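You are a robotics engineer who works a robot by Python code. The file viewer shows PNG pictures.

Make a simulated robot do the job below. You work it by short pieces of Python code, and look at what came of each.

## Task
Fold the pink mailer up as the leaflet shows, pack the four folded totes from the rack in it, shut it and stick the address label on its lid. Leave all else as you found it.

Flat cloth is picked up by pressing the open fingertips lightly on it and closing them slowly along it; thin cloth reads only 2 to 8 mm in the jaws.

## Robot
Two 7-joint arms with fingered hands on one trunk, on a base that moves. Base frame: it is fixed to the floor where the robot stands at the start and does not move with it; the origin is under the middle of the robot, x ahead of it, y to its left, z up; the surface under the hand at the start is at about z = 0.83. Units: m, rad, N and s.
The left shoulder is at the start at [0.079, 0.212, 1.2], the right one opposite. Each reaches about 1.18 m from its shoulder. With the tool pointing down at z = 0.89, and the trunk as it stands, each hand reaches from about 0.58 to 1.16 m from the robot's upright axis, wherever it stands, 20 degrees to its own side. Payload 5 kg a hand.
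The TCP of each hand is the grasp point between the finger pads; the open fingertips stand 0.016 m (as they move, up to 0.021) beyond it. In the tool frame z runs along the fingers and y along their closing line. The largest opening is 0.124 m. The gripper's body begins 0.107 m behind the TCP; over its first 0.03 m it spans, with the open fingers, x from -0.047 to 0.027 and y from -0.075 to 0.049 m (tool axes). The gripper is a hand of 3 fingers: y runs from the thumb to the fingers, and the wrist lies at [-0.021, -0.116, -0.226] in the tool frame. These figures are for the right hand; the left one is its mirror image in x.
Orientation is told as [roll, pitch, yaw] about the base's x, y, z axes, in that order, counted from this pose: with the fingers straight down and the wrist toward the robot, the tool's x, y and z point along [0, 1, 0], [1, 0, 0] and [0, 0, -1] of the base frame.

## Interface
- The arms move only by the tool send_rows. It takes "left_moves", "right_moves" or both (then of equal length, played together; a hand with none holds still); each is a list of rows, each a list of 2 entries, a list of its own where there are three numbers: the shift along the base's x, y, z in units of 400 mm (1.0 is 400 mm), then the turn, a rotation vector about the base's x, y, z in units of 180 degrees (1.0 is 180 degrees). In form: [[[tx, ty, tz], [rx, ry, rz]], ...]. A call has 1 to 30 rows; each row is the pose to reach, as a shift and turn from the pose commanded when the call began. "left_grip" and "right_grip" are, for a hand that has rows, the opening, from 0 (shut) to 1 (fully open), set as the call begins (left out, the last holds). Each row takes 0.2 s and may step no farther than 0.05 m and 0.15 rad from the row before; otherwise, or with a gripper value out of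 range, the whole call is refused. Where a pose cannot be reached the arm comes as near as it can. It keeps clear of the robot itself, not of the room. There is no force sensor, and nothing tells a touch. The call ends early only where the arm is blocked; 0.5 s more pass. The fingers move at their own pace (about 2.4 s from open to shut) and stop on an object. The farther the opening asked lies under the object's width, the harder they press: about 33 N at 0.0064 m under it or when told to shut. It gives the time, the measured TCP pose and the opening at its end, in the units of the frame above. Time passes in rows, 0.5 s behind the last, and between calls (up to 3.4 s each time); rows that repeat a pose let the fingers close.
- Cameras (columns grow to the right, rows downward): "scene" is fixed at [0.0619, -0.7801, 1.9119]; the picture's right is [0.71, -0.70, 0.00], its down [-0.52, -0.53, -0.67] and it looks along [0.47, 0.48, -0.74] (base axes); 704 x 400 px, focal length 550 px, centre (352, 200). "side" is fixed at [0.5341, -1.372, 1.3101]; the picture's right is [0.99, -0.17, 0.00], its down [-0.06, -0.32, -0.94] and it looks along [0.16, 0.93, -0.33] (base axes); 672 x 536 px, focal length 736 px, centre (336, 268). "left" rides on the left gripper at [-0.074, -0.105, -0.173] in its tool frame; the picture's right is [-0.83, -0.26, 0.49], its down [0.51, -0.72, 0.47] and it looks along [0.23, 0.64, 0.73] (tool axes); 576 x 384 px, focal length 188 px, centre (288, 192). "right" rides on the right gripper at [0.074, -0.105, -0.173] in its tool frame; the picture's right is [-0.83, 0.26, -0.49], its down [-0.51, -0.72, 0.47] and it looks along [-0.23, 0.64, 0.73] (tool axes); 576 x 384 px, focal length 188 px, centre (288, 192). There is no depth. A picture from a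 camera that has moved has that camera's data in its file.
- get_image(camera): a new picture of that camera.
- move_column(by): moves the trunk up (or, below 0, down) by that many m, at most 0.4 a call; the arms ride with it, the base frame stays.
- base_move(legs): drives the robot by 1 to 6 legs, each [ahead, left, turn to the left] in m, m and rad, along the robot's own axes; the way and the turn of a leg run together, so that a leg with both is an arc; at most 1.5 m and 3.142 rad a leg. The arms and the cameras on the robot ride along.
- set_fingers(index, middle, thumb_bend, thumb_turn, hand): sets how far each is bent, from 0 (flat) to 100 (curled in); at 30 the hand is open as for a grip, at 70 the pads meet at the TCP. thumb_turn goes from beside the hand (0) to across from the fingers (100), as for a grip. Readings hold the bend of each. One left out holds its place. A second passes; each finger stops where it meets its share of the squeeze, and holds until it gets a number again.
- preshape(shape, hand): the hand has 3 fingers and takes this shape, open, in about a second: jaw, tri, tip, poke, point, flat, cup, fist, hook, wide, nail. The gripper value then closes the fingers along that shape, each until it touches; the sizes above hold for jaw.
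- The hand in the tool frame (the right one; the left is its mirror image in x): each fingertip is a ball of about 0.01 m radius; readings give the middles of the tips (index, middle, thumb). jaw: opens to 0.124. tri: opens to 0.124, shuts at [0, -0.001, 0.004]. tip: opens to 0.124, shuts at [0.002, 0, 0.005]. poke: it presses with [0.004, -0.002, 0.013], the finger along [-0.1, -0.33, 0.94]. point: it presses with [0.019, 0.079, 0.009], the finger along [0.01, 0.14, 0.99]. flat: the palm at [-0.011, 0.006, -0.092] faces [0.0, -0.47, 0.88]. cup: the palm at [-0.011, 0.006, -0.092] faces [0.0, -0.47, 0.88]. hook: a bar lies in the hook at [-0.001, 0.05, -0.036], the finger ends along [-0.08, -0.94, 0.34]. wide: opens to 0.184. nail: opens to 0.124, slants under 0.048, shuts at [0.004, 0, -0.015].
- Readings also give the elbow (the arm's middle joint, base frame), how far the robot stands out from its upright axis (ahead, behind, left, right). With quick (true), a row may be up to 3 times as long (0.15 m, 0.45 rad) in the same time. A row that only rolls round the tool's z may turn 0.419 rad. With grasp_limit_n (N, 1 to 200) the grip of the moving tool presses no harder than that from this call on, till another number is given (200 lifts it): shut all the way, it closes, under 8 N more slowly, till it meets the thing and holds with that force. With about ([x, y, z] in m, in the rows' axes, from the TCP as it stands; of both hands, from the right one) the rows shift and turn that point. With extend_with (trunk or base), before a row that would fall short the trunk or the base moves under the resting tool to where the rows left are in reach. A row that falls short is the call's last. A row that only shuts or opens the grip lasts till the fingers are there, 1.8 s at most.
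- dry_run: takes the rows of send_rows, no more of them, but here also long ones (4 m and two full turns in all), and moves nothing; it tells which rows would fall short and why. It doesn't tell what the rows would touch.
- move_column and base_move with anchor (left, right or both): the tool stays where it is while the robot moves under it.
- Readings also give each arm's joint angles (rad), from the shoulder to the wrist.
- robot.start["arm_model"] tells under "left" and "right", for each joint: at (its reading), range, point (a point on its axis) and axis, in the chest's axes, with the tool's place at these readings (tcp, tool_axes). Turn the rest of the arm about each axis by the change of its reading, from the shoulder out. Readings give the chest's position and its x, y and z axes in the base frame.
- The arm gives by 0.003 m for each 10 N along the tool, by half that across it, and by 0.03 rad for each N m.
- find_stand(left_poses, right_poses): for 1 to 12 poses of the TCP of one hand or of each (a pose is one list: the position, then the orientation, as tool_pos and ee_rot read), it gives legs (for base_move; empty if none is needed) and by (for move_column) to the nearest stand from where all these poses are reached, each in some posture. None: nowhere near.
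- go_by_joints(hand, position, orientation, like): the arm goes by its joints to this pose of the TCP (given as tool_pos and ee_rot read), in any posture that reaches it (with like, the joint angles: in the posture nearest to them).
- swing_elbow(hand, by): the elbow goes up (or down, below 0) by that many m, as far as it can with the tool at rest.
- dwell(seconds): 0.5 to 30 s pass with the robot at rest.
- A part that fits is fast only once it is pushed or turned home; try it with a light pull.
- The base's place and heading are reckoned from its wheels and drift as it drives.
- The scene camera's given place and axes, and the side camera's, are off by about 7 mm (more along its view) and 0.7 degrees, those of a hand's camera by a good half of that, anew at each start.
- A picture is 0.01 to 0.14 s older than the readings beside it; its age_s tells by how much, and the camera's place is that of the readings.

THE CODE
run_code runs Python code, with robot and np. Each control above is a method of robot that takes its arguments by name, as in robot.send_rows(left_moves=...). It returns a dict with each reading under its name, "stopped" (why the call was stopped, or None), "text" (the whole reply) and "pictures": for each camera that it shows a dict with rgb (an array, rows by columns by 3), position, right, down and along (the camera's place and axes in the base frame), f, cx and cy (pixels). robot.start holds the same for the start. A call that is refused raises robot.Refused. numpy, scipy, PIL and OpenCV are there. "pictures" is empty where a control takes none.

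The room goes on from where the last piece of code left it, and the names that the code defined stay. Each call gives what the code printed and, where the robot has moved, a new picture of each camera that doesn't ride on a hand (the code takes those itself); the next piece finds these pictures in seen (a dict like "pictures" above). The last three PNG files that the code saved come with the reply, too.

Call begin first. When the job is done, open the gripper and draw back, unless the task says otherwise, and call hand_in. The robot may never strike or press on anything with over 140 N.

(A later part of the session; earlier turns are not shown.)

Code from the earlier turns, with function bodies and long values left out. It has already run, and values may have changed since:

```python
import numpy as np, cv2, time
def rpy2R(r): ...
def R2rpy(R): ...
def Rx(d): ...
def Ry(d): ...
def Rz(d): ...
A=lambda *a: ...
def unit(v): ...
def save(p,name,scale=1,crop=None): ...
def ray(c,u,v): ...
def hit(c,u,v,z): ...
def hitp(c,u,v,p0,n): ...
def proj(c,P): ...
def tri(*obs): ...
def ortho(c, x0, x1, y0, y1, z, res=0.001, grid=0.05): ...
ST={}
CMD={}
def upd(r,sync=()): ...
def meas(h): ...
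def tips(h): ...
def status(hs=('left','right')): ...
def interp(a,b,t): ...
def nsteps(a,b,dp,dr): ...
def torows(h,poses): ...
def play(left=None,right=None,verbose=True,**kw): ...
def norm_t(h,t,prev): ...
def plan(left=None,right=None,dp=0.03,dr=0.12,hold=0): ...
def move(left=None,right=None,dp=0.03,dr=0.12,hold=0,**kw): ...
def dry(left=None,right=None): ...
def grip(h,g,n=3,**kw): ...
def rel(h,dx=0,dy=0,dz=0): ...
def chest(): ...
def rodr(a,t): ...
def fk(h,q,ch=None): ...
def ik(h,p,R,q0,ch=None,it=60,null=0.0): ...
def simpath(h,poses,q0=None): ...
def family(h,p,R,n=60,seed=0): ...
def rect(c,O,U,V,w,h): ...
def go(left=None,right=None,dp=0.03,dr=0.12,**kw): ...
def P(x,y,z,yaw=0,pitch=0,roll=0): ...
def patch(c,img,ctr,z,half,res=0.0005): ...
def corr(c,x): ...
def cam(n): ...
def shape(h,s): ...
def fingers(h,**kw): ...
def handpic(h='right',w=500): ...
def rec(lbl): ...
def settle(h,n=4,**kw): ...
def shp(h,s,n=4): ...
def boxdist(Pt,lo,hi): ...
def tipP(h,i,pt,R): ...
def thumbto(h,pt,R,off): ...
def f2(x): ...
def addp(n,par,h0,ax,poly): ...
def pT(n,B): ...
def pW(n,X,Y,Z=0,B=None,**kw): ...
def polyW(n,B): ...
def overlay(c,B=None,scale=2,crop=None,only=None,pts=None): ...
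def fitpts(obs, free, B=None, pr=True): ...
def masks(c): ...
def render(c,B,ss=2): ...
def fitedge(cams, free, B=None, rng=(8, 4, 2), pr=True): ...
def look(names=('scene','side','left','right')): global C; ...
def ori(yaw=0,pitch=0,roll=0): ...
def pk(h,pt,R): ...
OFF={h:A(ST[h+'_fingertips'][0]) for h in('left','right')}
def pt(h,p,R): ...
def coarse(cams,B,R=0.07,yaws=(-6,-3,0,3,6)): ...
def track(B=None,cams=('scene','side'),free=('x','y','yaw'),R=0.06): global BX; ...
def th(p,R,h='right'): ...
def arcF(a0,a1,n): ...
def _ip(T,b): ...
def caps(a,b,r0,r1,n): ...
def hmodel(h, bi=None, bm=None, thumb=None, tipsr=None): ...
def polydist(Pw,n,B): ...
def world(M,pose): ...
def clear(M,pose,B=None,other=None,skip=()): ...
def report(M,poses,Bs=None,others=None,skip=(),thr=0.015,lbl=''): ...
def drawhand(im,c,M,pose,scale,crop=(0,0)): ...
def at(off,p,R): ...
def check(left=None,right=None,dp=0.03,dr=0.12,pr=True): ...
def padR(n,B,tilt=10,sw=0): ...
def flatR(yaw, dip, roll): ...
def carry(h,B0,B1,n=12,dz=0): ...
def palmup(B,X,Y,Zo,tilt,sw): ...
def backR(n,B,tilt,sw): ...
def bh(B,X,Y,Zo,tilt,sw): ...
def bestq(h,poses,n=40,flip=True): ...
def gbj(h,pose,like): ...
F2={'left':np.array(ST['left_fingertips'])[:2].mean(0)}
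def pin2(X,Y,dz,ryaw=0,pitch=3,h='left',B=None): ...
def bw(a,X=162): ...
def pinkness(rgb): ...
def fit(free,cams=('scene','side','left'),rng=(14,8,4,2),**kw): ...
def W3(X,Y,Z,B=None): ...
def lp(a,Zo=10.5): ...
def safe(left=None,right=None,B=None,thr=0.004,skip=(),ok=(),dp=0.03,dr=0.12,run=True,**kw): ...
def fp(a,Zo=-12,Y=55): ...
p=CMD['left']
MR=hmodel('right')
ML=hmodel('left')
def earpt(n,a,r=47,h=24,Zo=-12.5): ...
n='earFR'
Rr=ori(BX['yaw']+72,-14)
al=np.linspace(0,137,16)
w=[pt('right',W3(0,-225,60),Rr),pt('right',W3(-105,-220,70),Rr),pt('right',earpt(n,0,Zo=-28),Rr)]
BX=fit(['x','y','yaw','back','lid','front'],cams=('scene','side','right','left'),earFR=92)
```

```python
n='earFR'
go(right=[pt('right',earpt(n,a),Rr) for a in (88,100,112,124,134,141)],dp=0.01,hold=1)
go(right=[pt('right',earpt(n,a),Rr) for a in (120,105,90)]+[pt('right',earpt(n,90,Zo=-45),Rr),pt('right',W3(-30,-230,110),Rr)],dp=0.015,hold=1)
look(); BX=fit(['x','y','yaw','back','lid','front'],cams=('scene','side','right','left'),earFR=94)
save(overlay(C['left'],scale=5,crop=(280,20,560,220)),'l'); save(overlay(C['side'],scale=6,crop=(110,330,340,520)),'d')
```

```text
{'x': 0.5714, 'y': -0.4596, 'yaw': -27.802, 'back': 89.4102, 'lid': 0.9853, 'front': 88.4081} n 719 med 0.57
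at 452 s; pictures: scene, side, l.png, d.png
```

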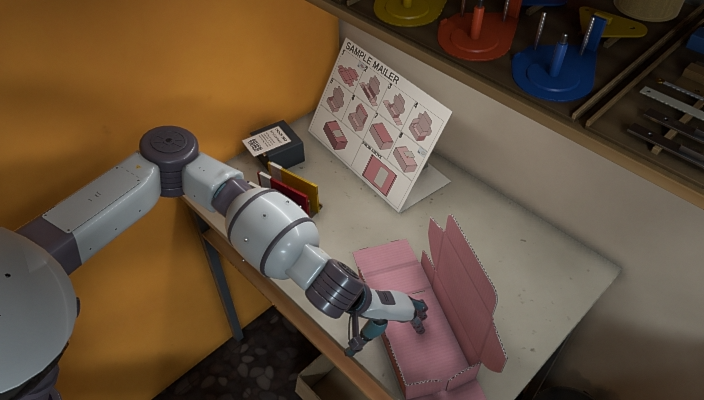

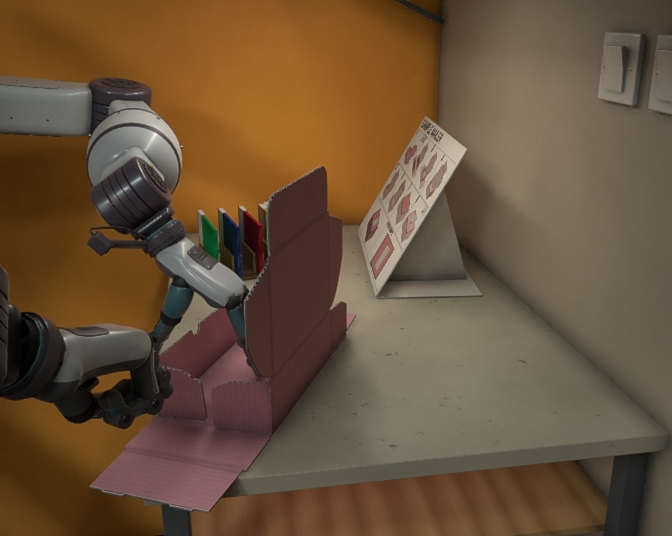

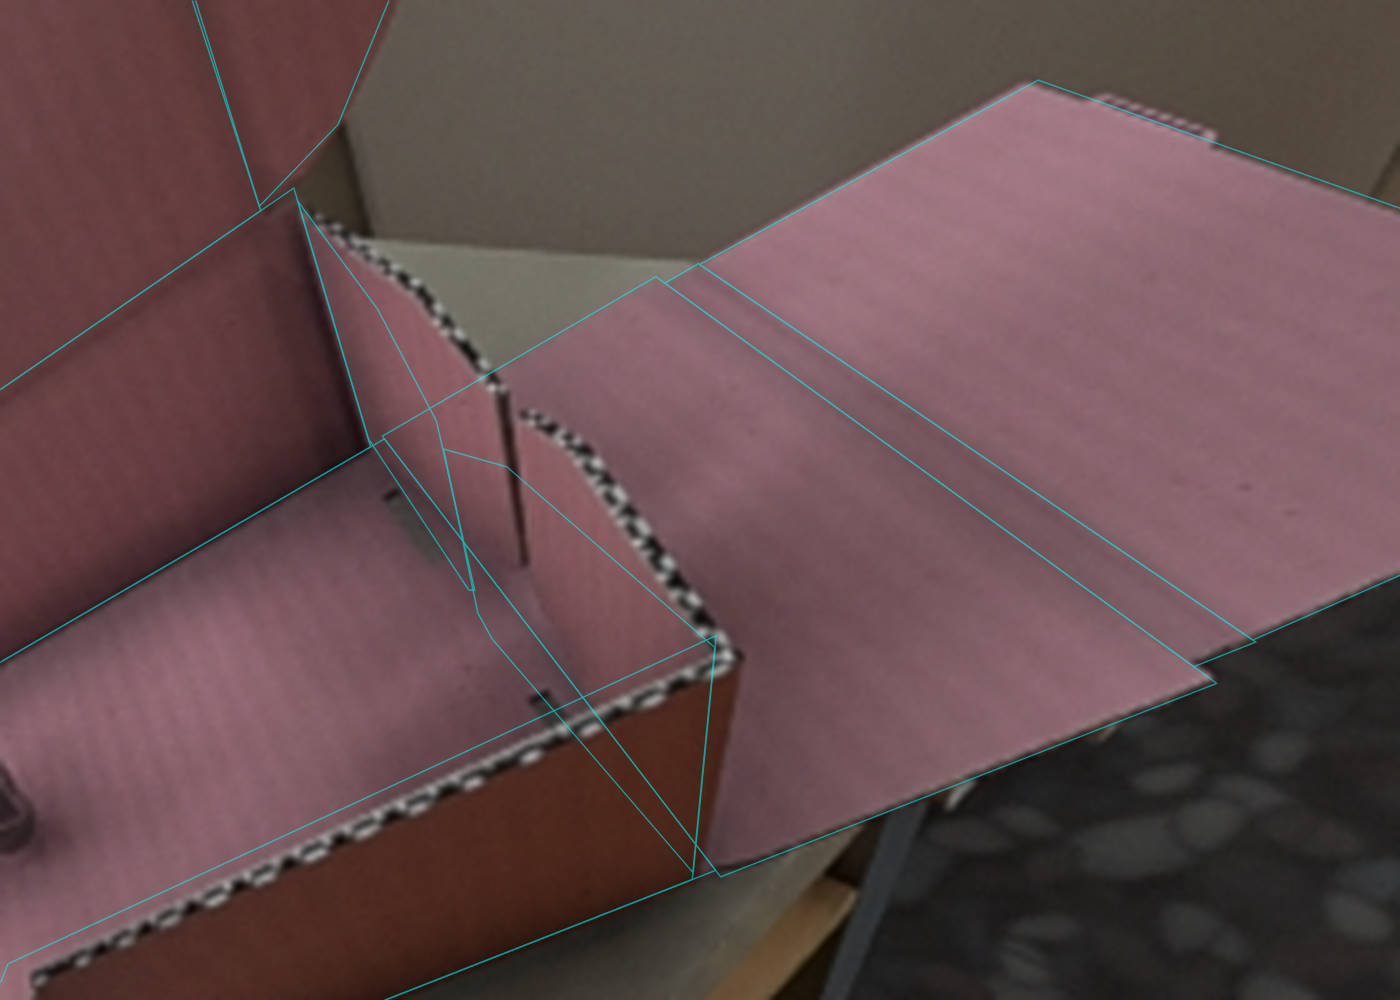

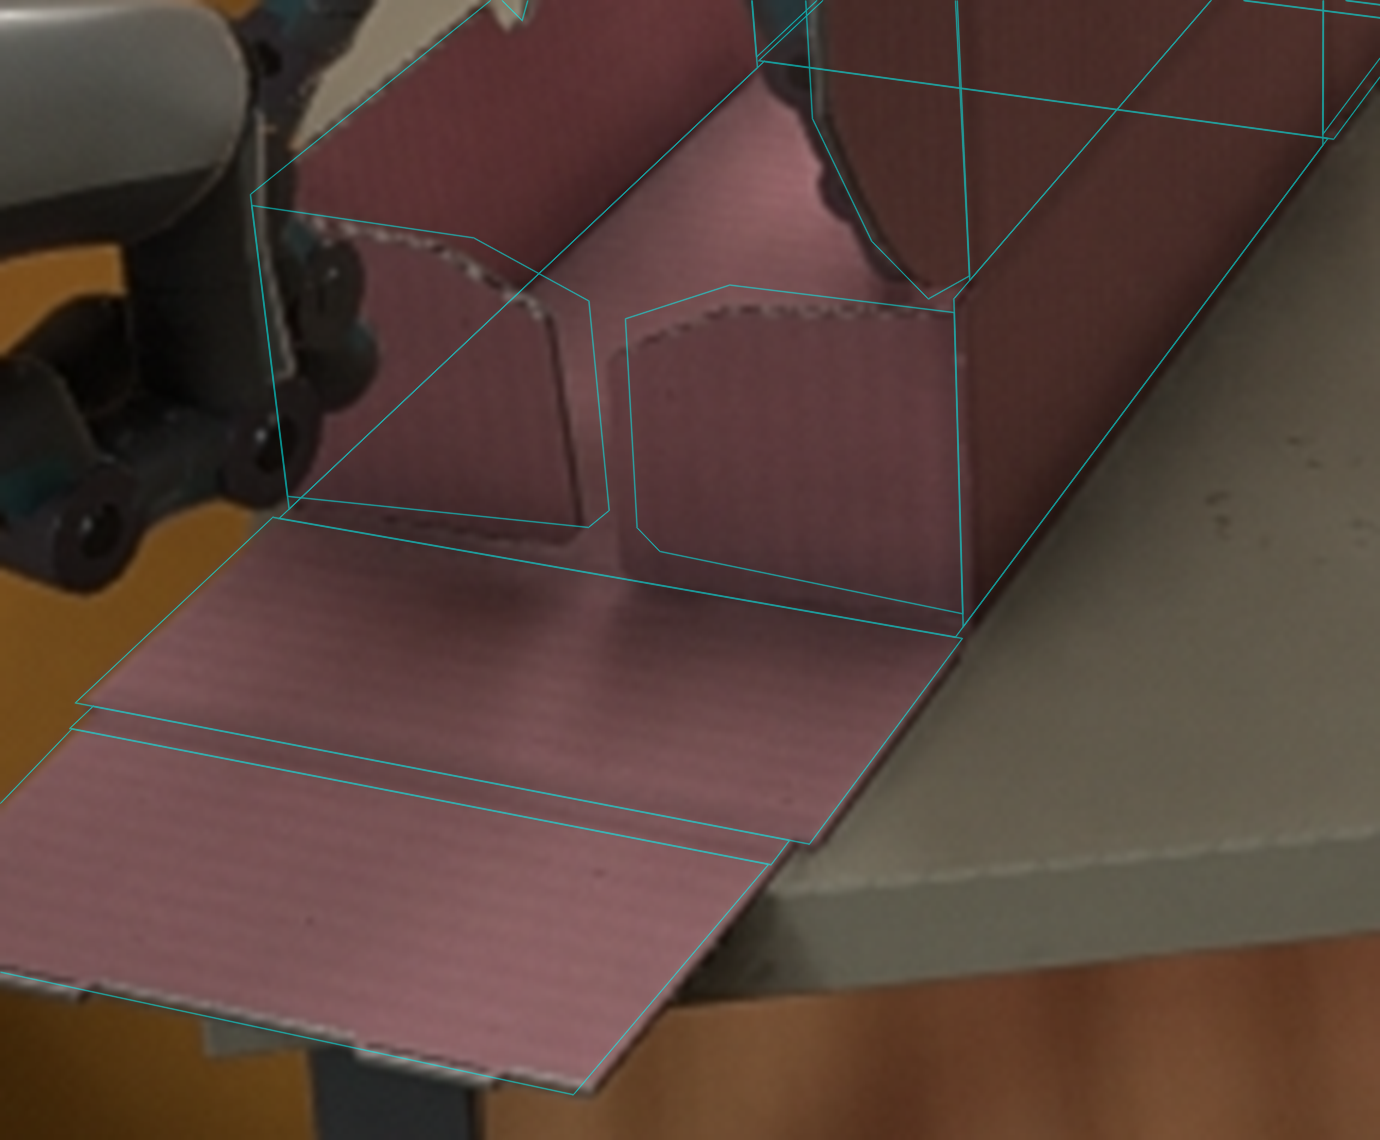

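```python
BX=fitpts([(C['left'],'earBR',132,-188,381,97.6),(C['left'],'earFR',-132,-188,385,102.6),(C['side'],'earBR',132,-188,211.8,388.7),(C['side'],'earFR',-132,-188,200.8,382.5)],['earBR','earFR'])
settle('right',index=0); print(ST['right_fingertips'],ST['right_bend'])
OFF['right']=A(ST['right_fingertips'][0]); MR=hmodel('right')
for n,opts in(('earBR',((90,8,0),(85,8,0),(95,8,0))),('earFR',((80,8,0),(90,8,0)))):
    for ry,pi,ro in opts:
        al=np.linspace(80,140,7); Bs=[dict(BX,**{n:a}) for a in al]
        ps=[pt('right',earpt(n,a),ori(BX['yaw']+ry,pi,ro)) for a in al]
        report(MR,ps,Bs,others=(ML,meas('left')),skip=('itip','i3'),thr=0.025,lbl=(n,ry,pi,ro))
```

```text
{'earBR': 82.0116, 'earFR': 82.6582} res [-0.7 -1.4 -0.4 -1.5 -1.9 -0.6  1.5  3.1]
[[0.0166, 0.1192, -0.0298], [-0.013, -0.0083, -0.0695], [0.0234, 0.0368, -0.0334]] [0.0, 100.0, 99.0, 86.0]
('earBR', 90, 8, 0) dustR 6(palm@4); earFR 6(ttip@6); earBR 9(i2@6); lid 19(palm@6); back 24(m1@6)
('earBR', 85, 8, 0) earFR 2(ttip@6); earBR 10(i2@6); dustR 13(palm@4)
('earBR', 95, 8, 0) dustR -4(palm@6); earBR 8(i2@6); earFR 11(ttip@6); lid 12(palm@6); back 17(m1@6)
('earFR', 80, 8, 0) earBR 1(m1@6); earFR 7(i2@6)
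('earFR', 90, 8, 0) earBR -4(m1@6); earFR 9(i2@6)
at 455 s; pictures: scene, side
```

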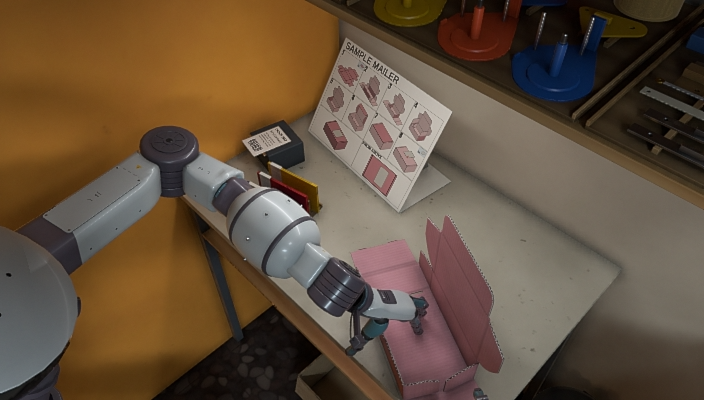

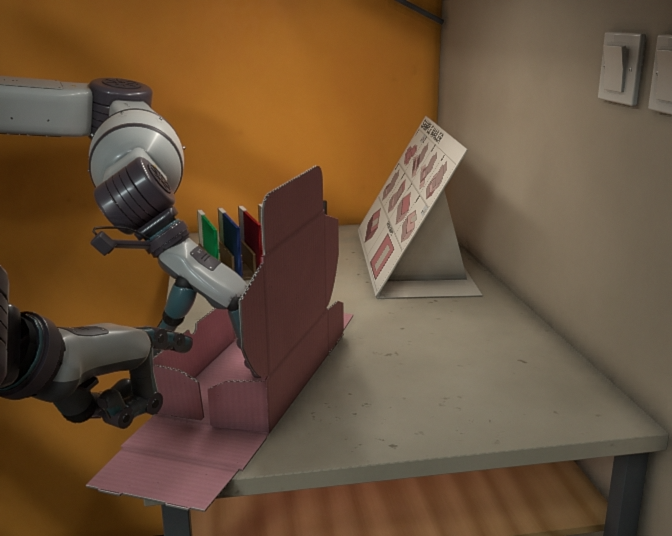

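```python
def earpt(n,a,r=47,h=24,Zo=-12.5):
    sx=-1 if n[3]=='F' else 1; sy=1 if n[4]=='L' else -1
    if a>90: r=(r+12.5*np.cos(np.radians(a)))/np.sin(np.radians(a))
    return pW(n,sx*(76.5+h),sy*(115+r),Zo,**{n:a})
ALL=('scene','side','right','left')
look(); BX=fit(['x','y','yaw'],cams=ALL); status(['left']); print(tips('left'))
upd(robot.dwell(seconds=3)); look(); BX=fit(['x','y','yaw'],cams=ALL); status(['left']); print(tips('left'))
report(hmodel('left'),[meas('left')],BX,thr=0.02)
save(overlay(C['left']),'l'); save(overlay(C['right']),'r')
```

```text
{'x': 0.5682, 'y': -0.4557, 'yaw': -27.6667} n 730 med 0.66
left p [ 0.524  -0.4152  0.8472] rpy [  0.1   1.4 -21.6] err mm [ 1.4 -0.7  5.4] deg [-0.5 -1.5 -0.1] gap 0.1422 bend [33.0, 28.0, 6.0, 96.0]
    q [1.977, 0.394, -1.693, 1.895, 0.813, -1.227, 1.286] elbow [0.3743, 0.0806, 1.1352]
[[ 0.5813 -0.4468  0.8394]
 [ 0.602  -0.4225  0.8444]
 [ 0.4391 -0.3832  0.8552]]
{'x': 0.5651, 'y': -0.4548, 'yaw': -27.7173} n 708 med 0.62
left p [ 0.5213 -0.4172  0.8483] rpy [ -0.2   1.8 -21.8] err mm [-1.3 -2.7  6.5] deg [-0.7 -1.1 -0.3] gap 0.1427 bend [32.0, 33.0, 6.0, 96.0]
    q [1.976, 0.394, -1.693, 1.897, 0.817, -1.223, 1.286] elbow [0.3754, 0.0778, 1.135]
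[[ 0.5802 -0.4478  0.8415]
 [ 0.5937 -0.4182  0.846 ]
 [ 0.4366 -0.3849  0.8568]]
 base -1(itip@0); table 1(itip@0); front 16(t1@0)
at 458 s; pictures: scene, side, l.png, r.png
```

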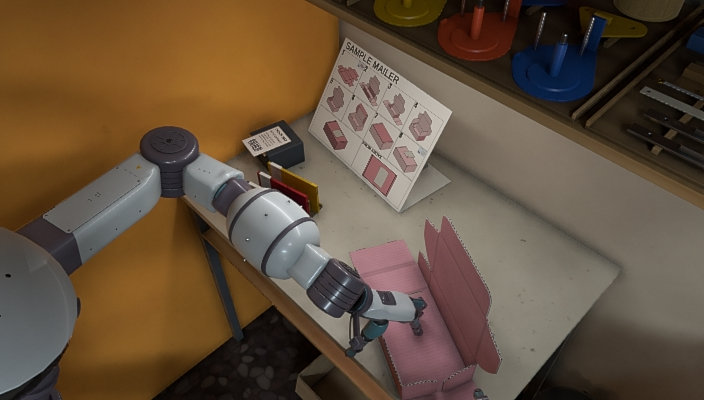

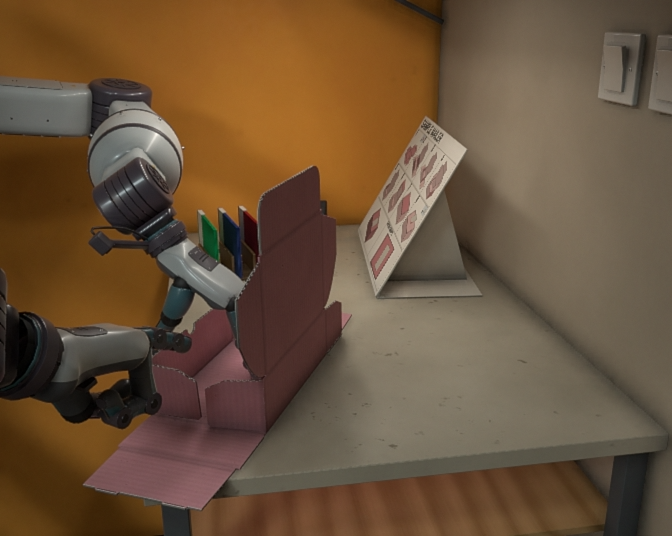

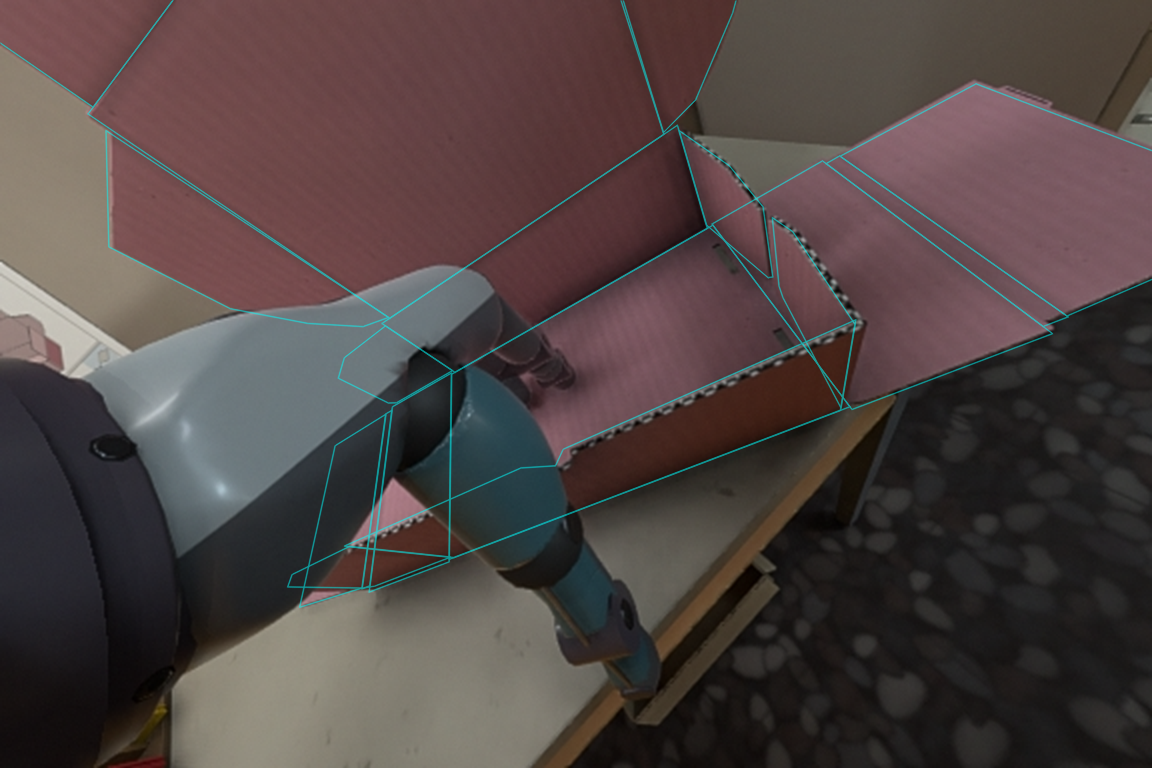

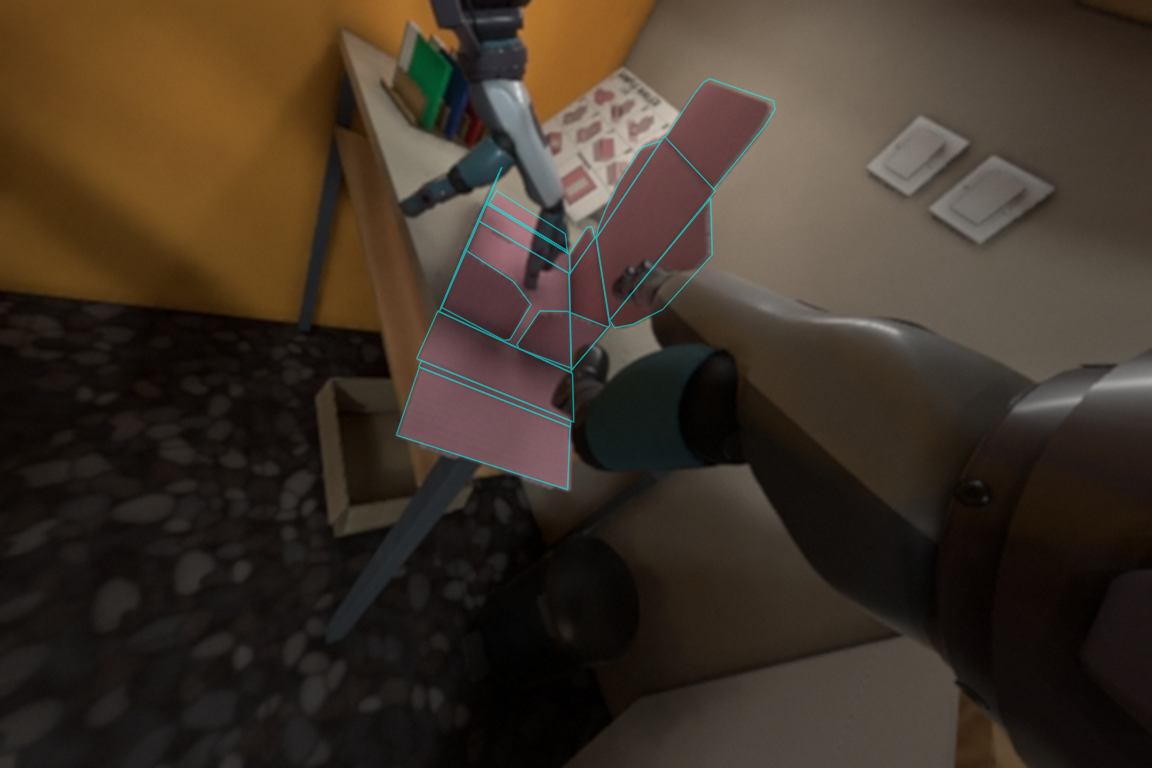

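```python
go(left=rel('left',0,0,0.08),right=rel('right',-0.03,-0.06,0.06))
look(); BX=fit(['x','y','yaw','front','back'],cams=ALL)
pg=pW('front',-124,0,-1); Rg=ori(BX['yaw'],0)
safe(left=(pg+A(0,0,0.075),Rg)); shp('left','jaw'); grip('left',0.35,n=6)
safe(left=(pg,Rg),dp=0.02); grip('left',0,n=8,grasp_limit_n=20)
Bt=dict(BX,x=0.605,y=-0.475,yaw=2)
go(left=carry('left',BX,Bt,dz=0.001),dp=0.01,dr=0.05,hold=2)
grip('left',0.35,n=6,grasp_limit_n=200); go(left=rel('left',0,0,0.08))
look(); track(dict(Bt,yaw=-1),R=0.02); BX=fit(['x','y','yaw','front','back','lid'],cams=ALL)
save(overlay(C['scene'],scale=4,crop=(300,180,600,400)),'s')
```

```text
{'x': 0.5655, 'y': -0.4548, 'yaw': -27.7949, 'front': 88.1826, 'back': 90.2234} n 814 med 0.54
left all clear
left all clear
{'x': 0.5955, 'y': -0.4737, 'yaw': 2.0268} n 418 med 0.4
{'x': 0.5956, 'y': -0.4744, 'yaw': 2.0078, 'front': 87.6165, 'back': 90.974, 'lid': 1.2082} n 840 med 0.41
at 476 s; pictures: scene, side, s.png
```

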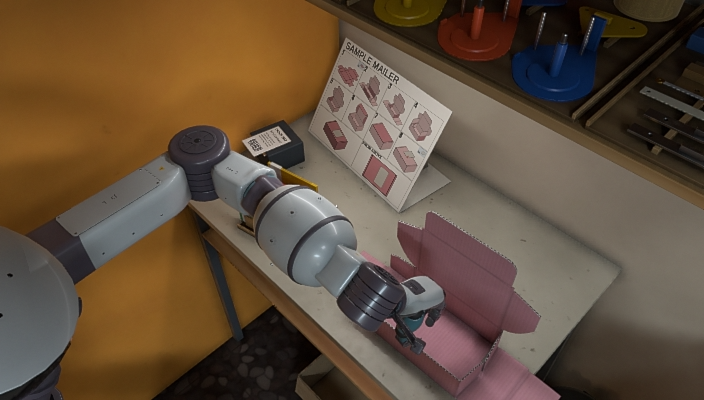

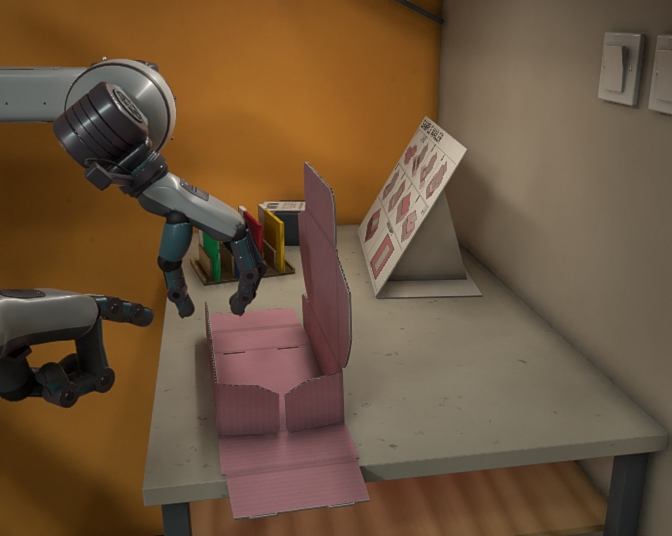

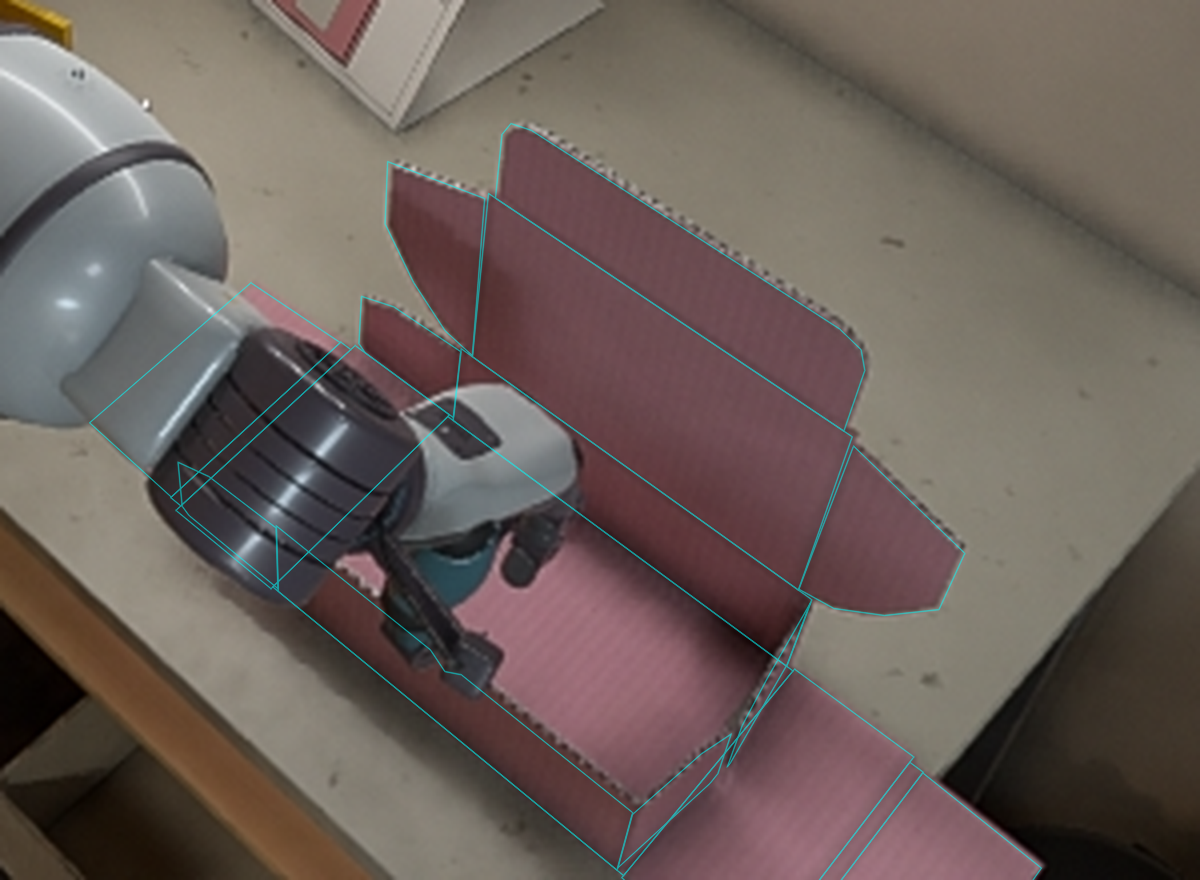

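```python
BX['front']=90
grip('left',1,n=8); F2['left']=np.array(ST['left_fingertips'])[:2].mean(0); ML=hmodel('left')
safe(left=[pin2(0,25,0.09,-12,7),pin2(0,25,0.008,-12,7)]); move(left=pin2(0,25,-0.006,-12,7),dp=0.005,hold=1); status(['left'])
def bend_ear(h,n,Rr,a0,a1,back=85):
    M=hmodel(h); g='left' if h=='right' else 'right'
    al=np.linspace(a0,a1,max(3,int((a1-a0)/9)+1)); ps=[pt(h,earpt(n,a),Rr) for a in al]
    best=report(M,ps,[dict(BX,**{n:a}) for a in al],others=(hmodel(g),meas(g)),skip=('itip','i3'),thr=0.015,lbl=n)
    assert min(d for k,(d,l,i) in best.items() if k!=n)>0.004
    go(**{h:ps},dp=0.012,hold=1)
    look(); global CB; CB=dict(C)
    go(**{h:[pt(h,earpt(n,a),Rr) for a in (120,105,90)]+[pt(h,earpt(n,back,Zo=-35),Rr)]},dp=0.012,hold=1)
Rr=ori(BX['yaw']+84,5)
safe(right=[pt('right',W3(20,-200,70),Rr),pt('right',earpt('earBR',82,Zo=-25),Rr)])
bend_ear('right','earBR',Rr,82,138); save(overlay(CB['left'],dict(BX,earBR=135),scale=4,crop=(280,0,576,220)),'l0')
BX['earBR']=94
Rr=ori(BX['yaw']+75,5); safe(right=[pt('right',earpt('earFR',82,Zo=-25),Rr)])
bend_ear('right','earFR',Rr,82,138); save(overlay(CB['left'],dict(BX,earFR=135),scale=4,crop=(280,0,576,220)),'l1')
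look(); BX=fit(['x','y','yaw','back'],cams=ALL,earFR=94); save(overlay(C['left'],scale=4,crop=(280,0,576,220)),'l')
```

```text
left base 7(mtip@10); table 9(mtip@10)
left p [ 0.5241 -0.4401  0.8539] rpy [ 0.5  5.1 -9.8] err mm [-0.3  0.8  4.9] deg [ 0.1 -2.   0.1] gap 0.1154 bend [31.0, 31.0, 33.0, 97.0]
    q [1.95, 0.293, -1.627, 1.815, 0.857, -1.415, 1.422] elbow [0.3856, 0.0358, 1.1236]
right all clear
earBR dustR 0(palm@6); earBR 11(i2@6)
Traceback (most recent call last):
  File "code76", line 15, in <module>
    bend_ear('right','earBR',Rr,82,138); save(overlay(CB['left'],dict(BX,earBR=135),scale=4,crop=(280,0,576,220)),'l0')
    ~~~~~~~~^^^^^^^^^^^^^^^^^^^^^^^^^^^
  File "code76", line 9, in bend_ear
    assert min(d for k,(d,l,i) in best.items() if k!=n)>0.004
           ^^^^^^^^^^^^^^^^^^^^^^^^^^^^^^^^^^^^^^^^^^^^^^^^^^
AssertionError
at 490 s; pictures: scene, side
```

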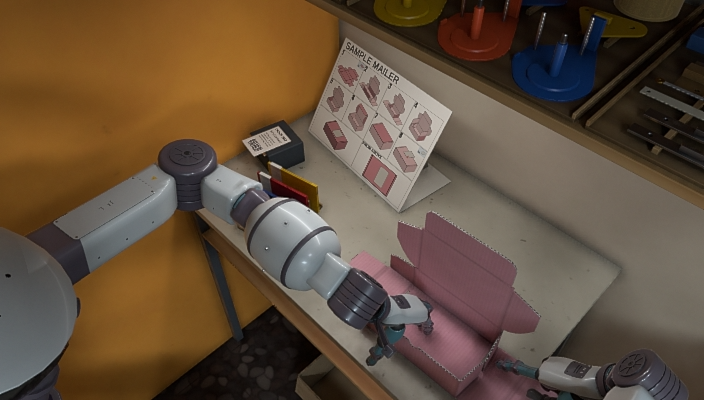

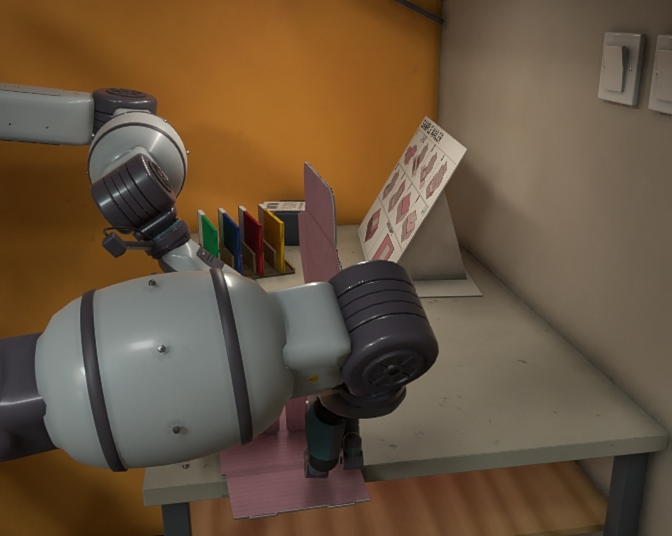

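```python
Rr=ori(BX['yaw']+74,3)
safe(right=[pt('right',earpt('earBR',82,Zo=-25),Rr)])
bend_ear('right','earBR',Rr,82,138); save(overlay(CB['left'],dict(BX,earBR=135),scale=4,crop=(280,0,576,220)),'l0')
BX['earBR']=94
Rr=ori(BX['yaw']+75,5); safe(right=[pt('right',earpt('earFR',82,Zo=-25),Rr)])
bend_ear('right','earFR',Rr,82,138); save(overlay(CB['left'],dict(BX,earFR=135),scale=4,crop=(280,0,576,220)),'l1')
look(); BX=fit(['x','y','yaw','back'],cams=ALL,earFR=94); save(overlay(C['left'],scale=4,crop=(280,0,576,220)),'l')
```

```text
right all clear
earBR earFR 10(i1@6); earBR 13(i2@6)
right all clear
earFR earFR 6(i2@6)
{'x': 0.5968, 'y': -0.474, 'yaw': 2.4298, 'back': 87.334} n 601 med 0.47
at 511 s; pictures: scene, side, l0.png, l1.png, l.png
```

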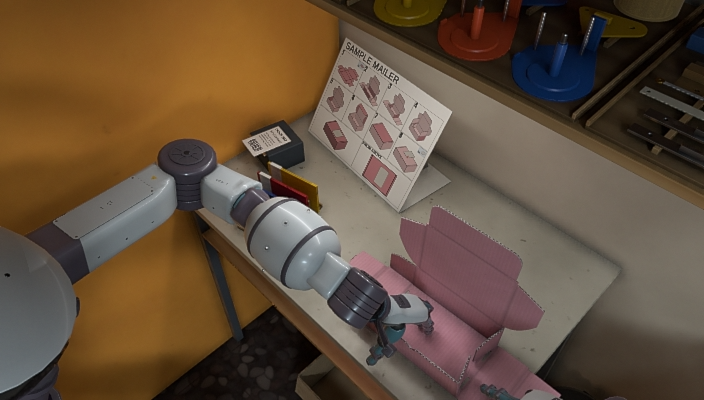

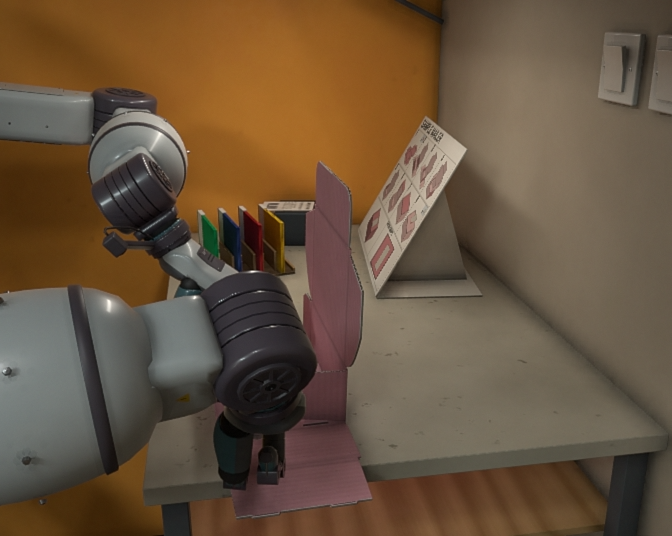

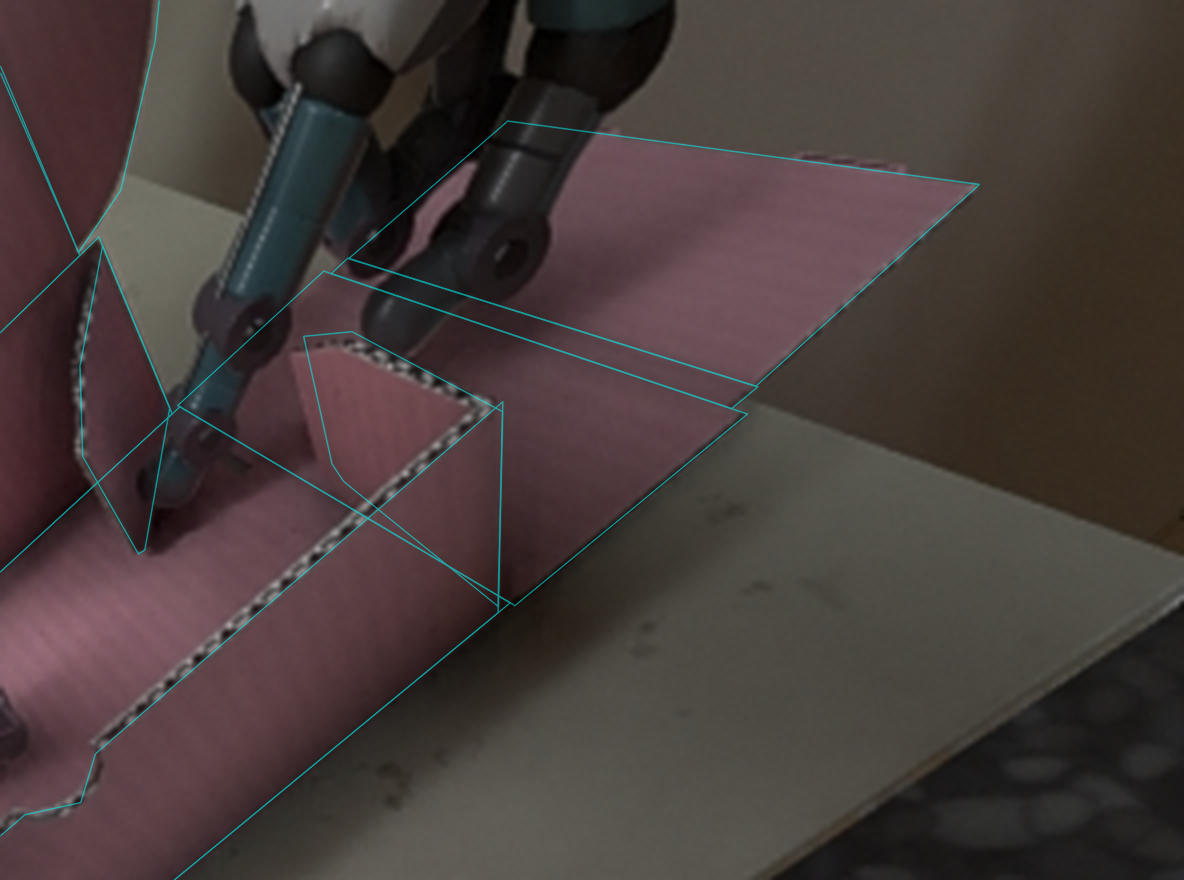

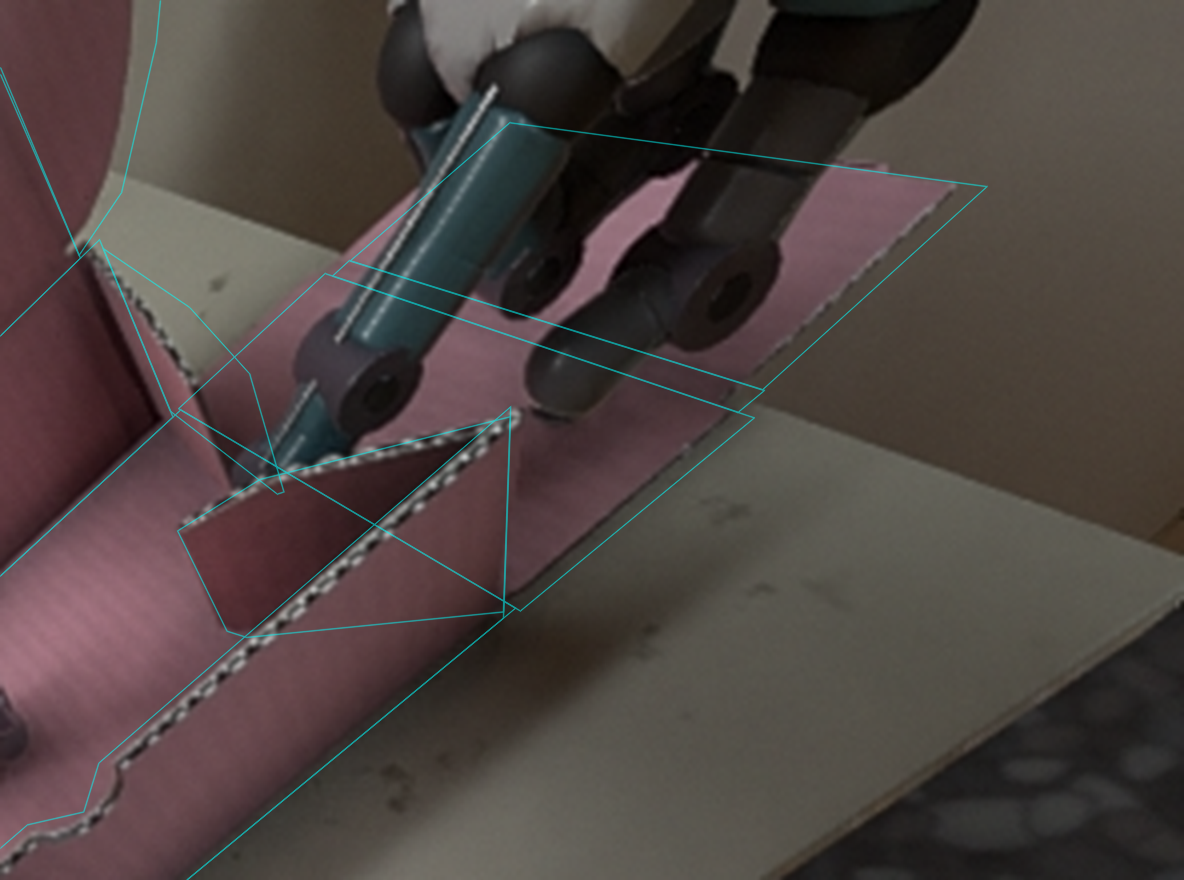

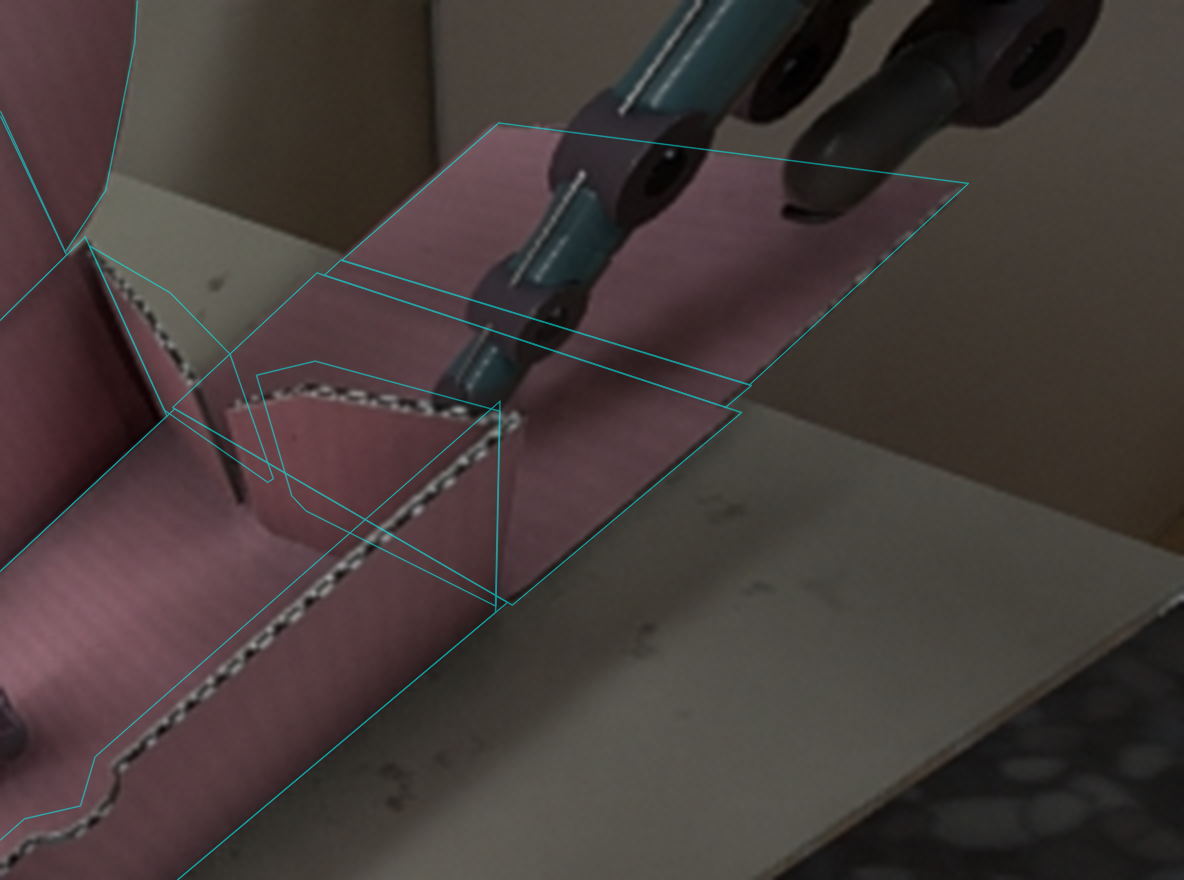

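```python
BX=fitpts([(C['left'],'earBR',132,-188,280+197/4,388/4),(C['left'],'earFR',-132,-188,280+230/4,408/4),(C['left'],'front',-149.5,-115,280+512/4,417/4),(C['left'],'front',-149.5,-10,280+118/4,765/4)],['earBR','earFR','front'])
safe(right=[pt('right',W3(-20,-190,60),Rr),pt('right',W3(-10,-150,170),ori(BX['yaw']+80,0))])
shp('right','jaw'); grip('right',1,n=4); F2['right']=np.array(ST['right_fingertips'])[:2].mean(0); print(ST['right_fingertips'])
R2=ori(BX['yaw']+88,3)
def f2(h,p,R): return at(F2[h],p,R)
safe(right=[f2('right',W3(0,-72,120),R2),f2('right',W3(0,-72,35),R2)])
go(right=f2('right',W3(0,-105,35),R2),dp=0.005,hold=1)
go(right=f2('right',W3(0,-80,35),R2),dp=0.01,hold=2)
look(); BX=fit(['x','y','yaw','back'],cams=ALL,earFR=93,earBR=93); save(overlay(C['left'],scale=4,crop=(280,0,576,220)),'l'); save(overlay(C['right'],scale=4,crop=(130,110,400,340)),'r')
```

```text
{'earBR': 103.2666, 'earFR': 104.4452, 'front': 87.3453} res [-0.7 -1.4 -0.7 -0.5  0.8 -2.4 -3.5  0.5]
right all clear
[[0.0083, 0.0709, 0.0036], [-0.015, 0.0718, 0.0046], [0.0002, -0.073, 0.0022]]
right earFR 11(i2@18)
{'x': 0.5958, 'y': -0.4739, 'yaw': 2.3676, 'back': 87.4758} n 521 med 0.62
at 527 s; pictures: scene, side, l.png, r.png
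```

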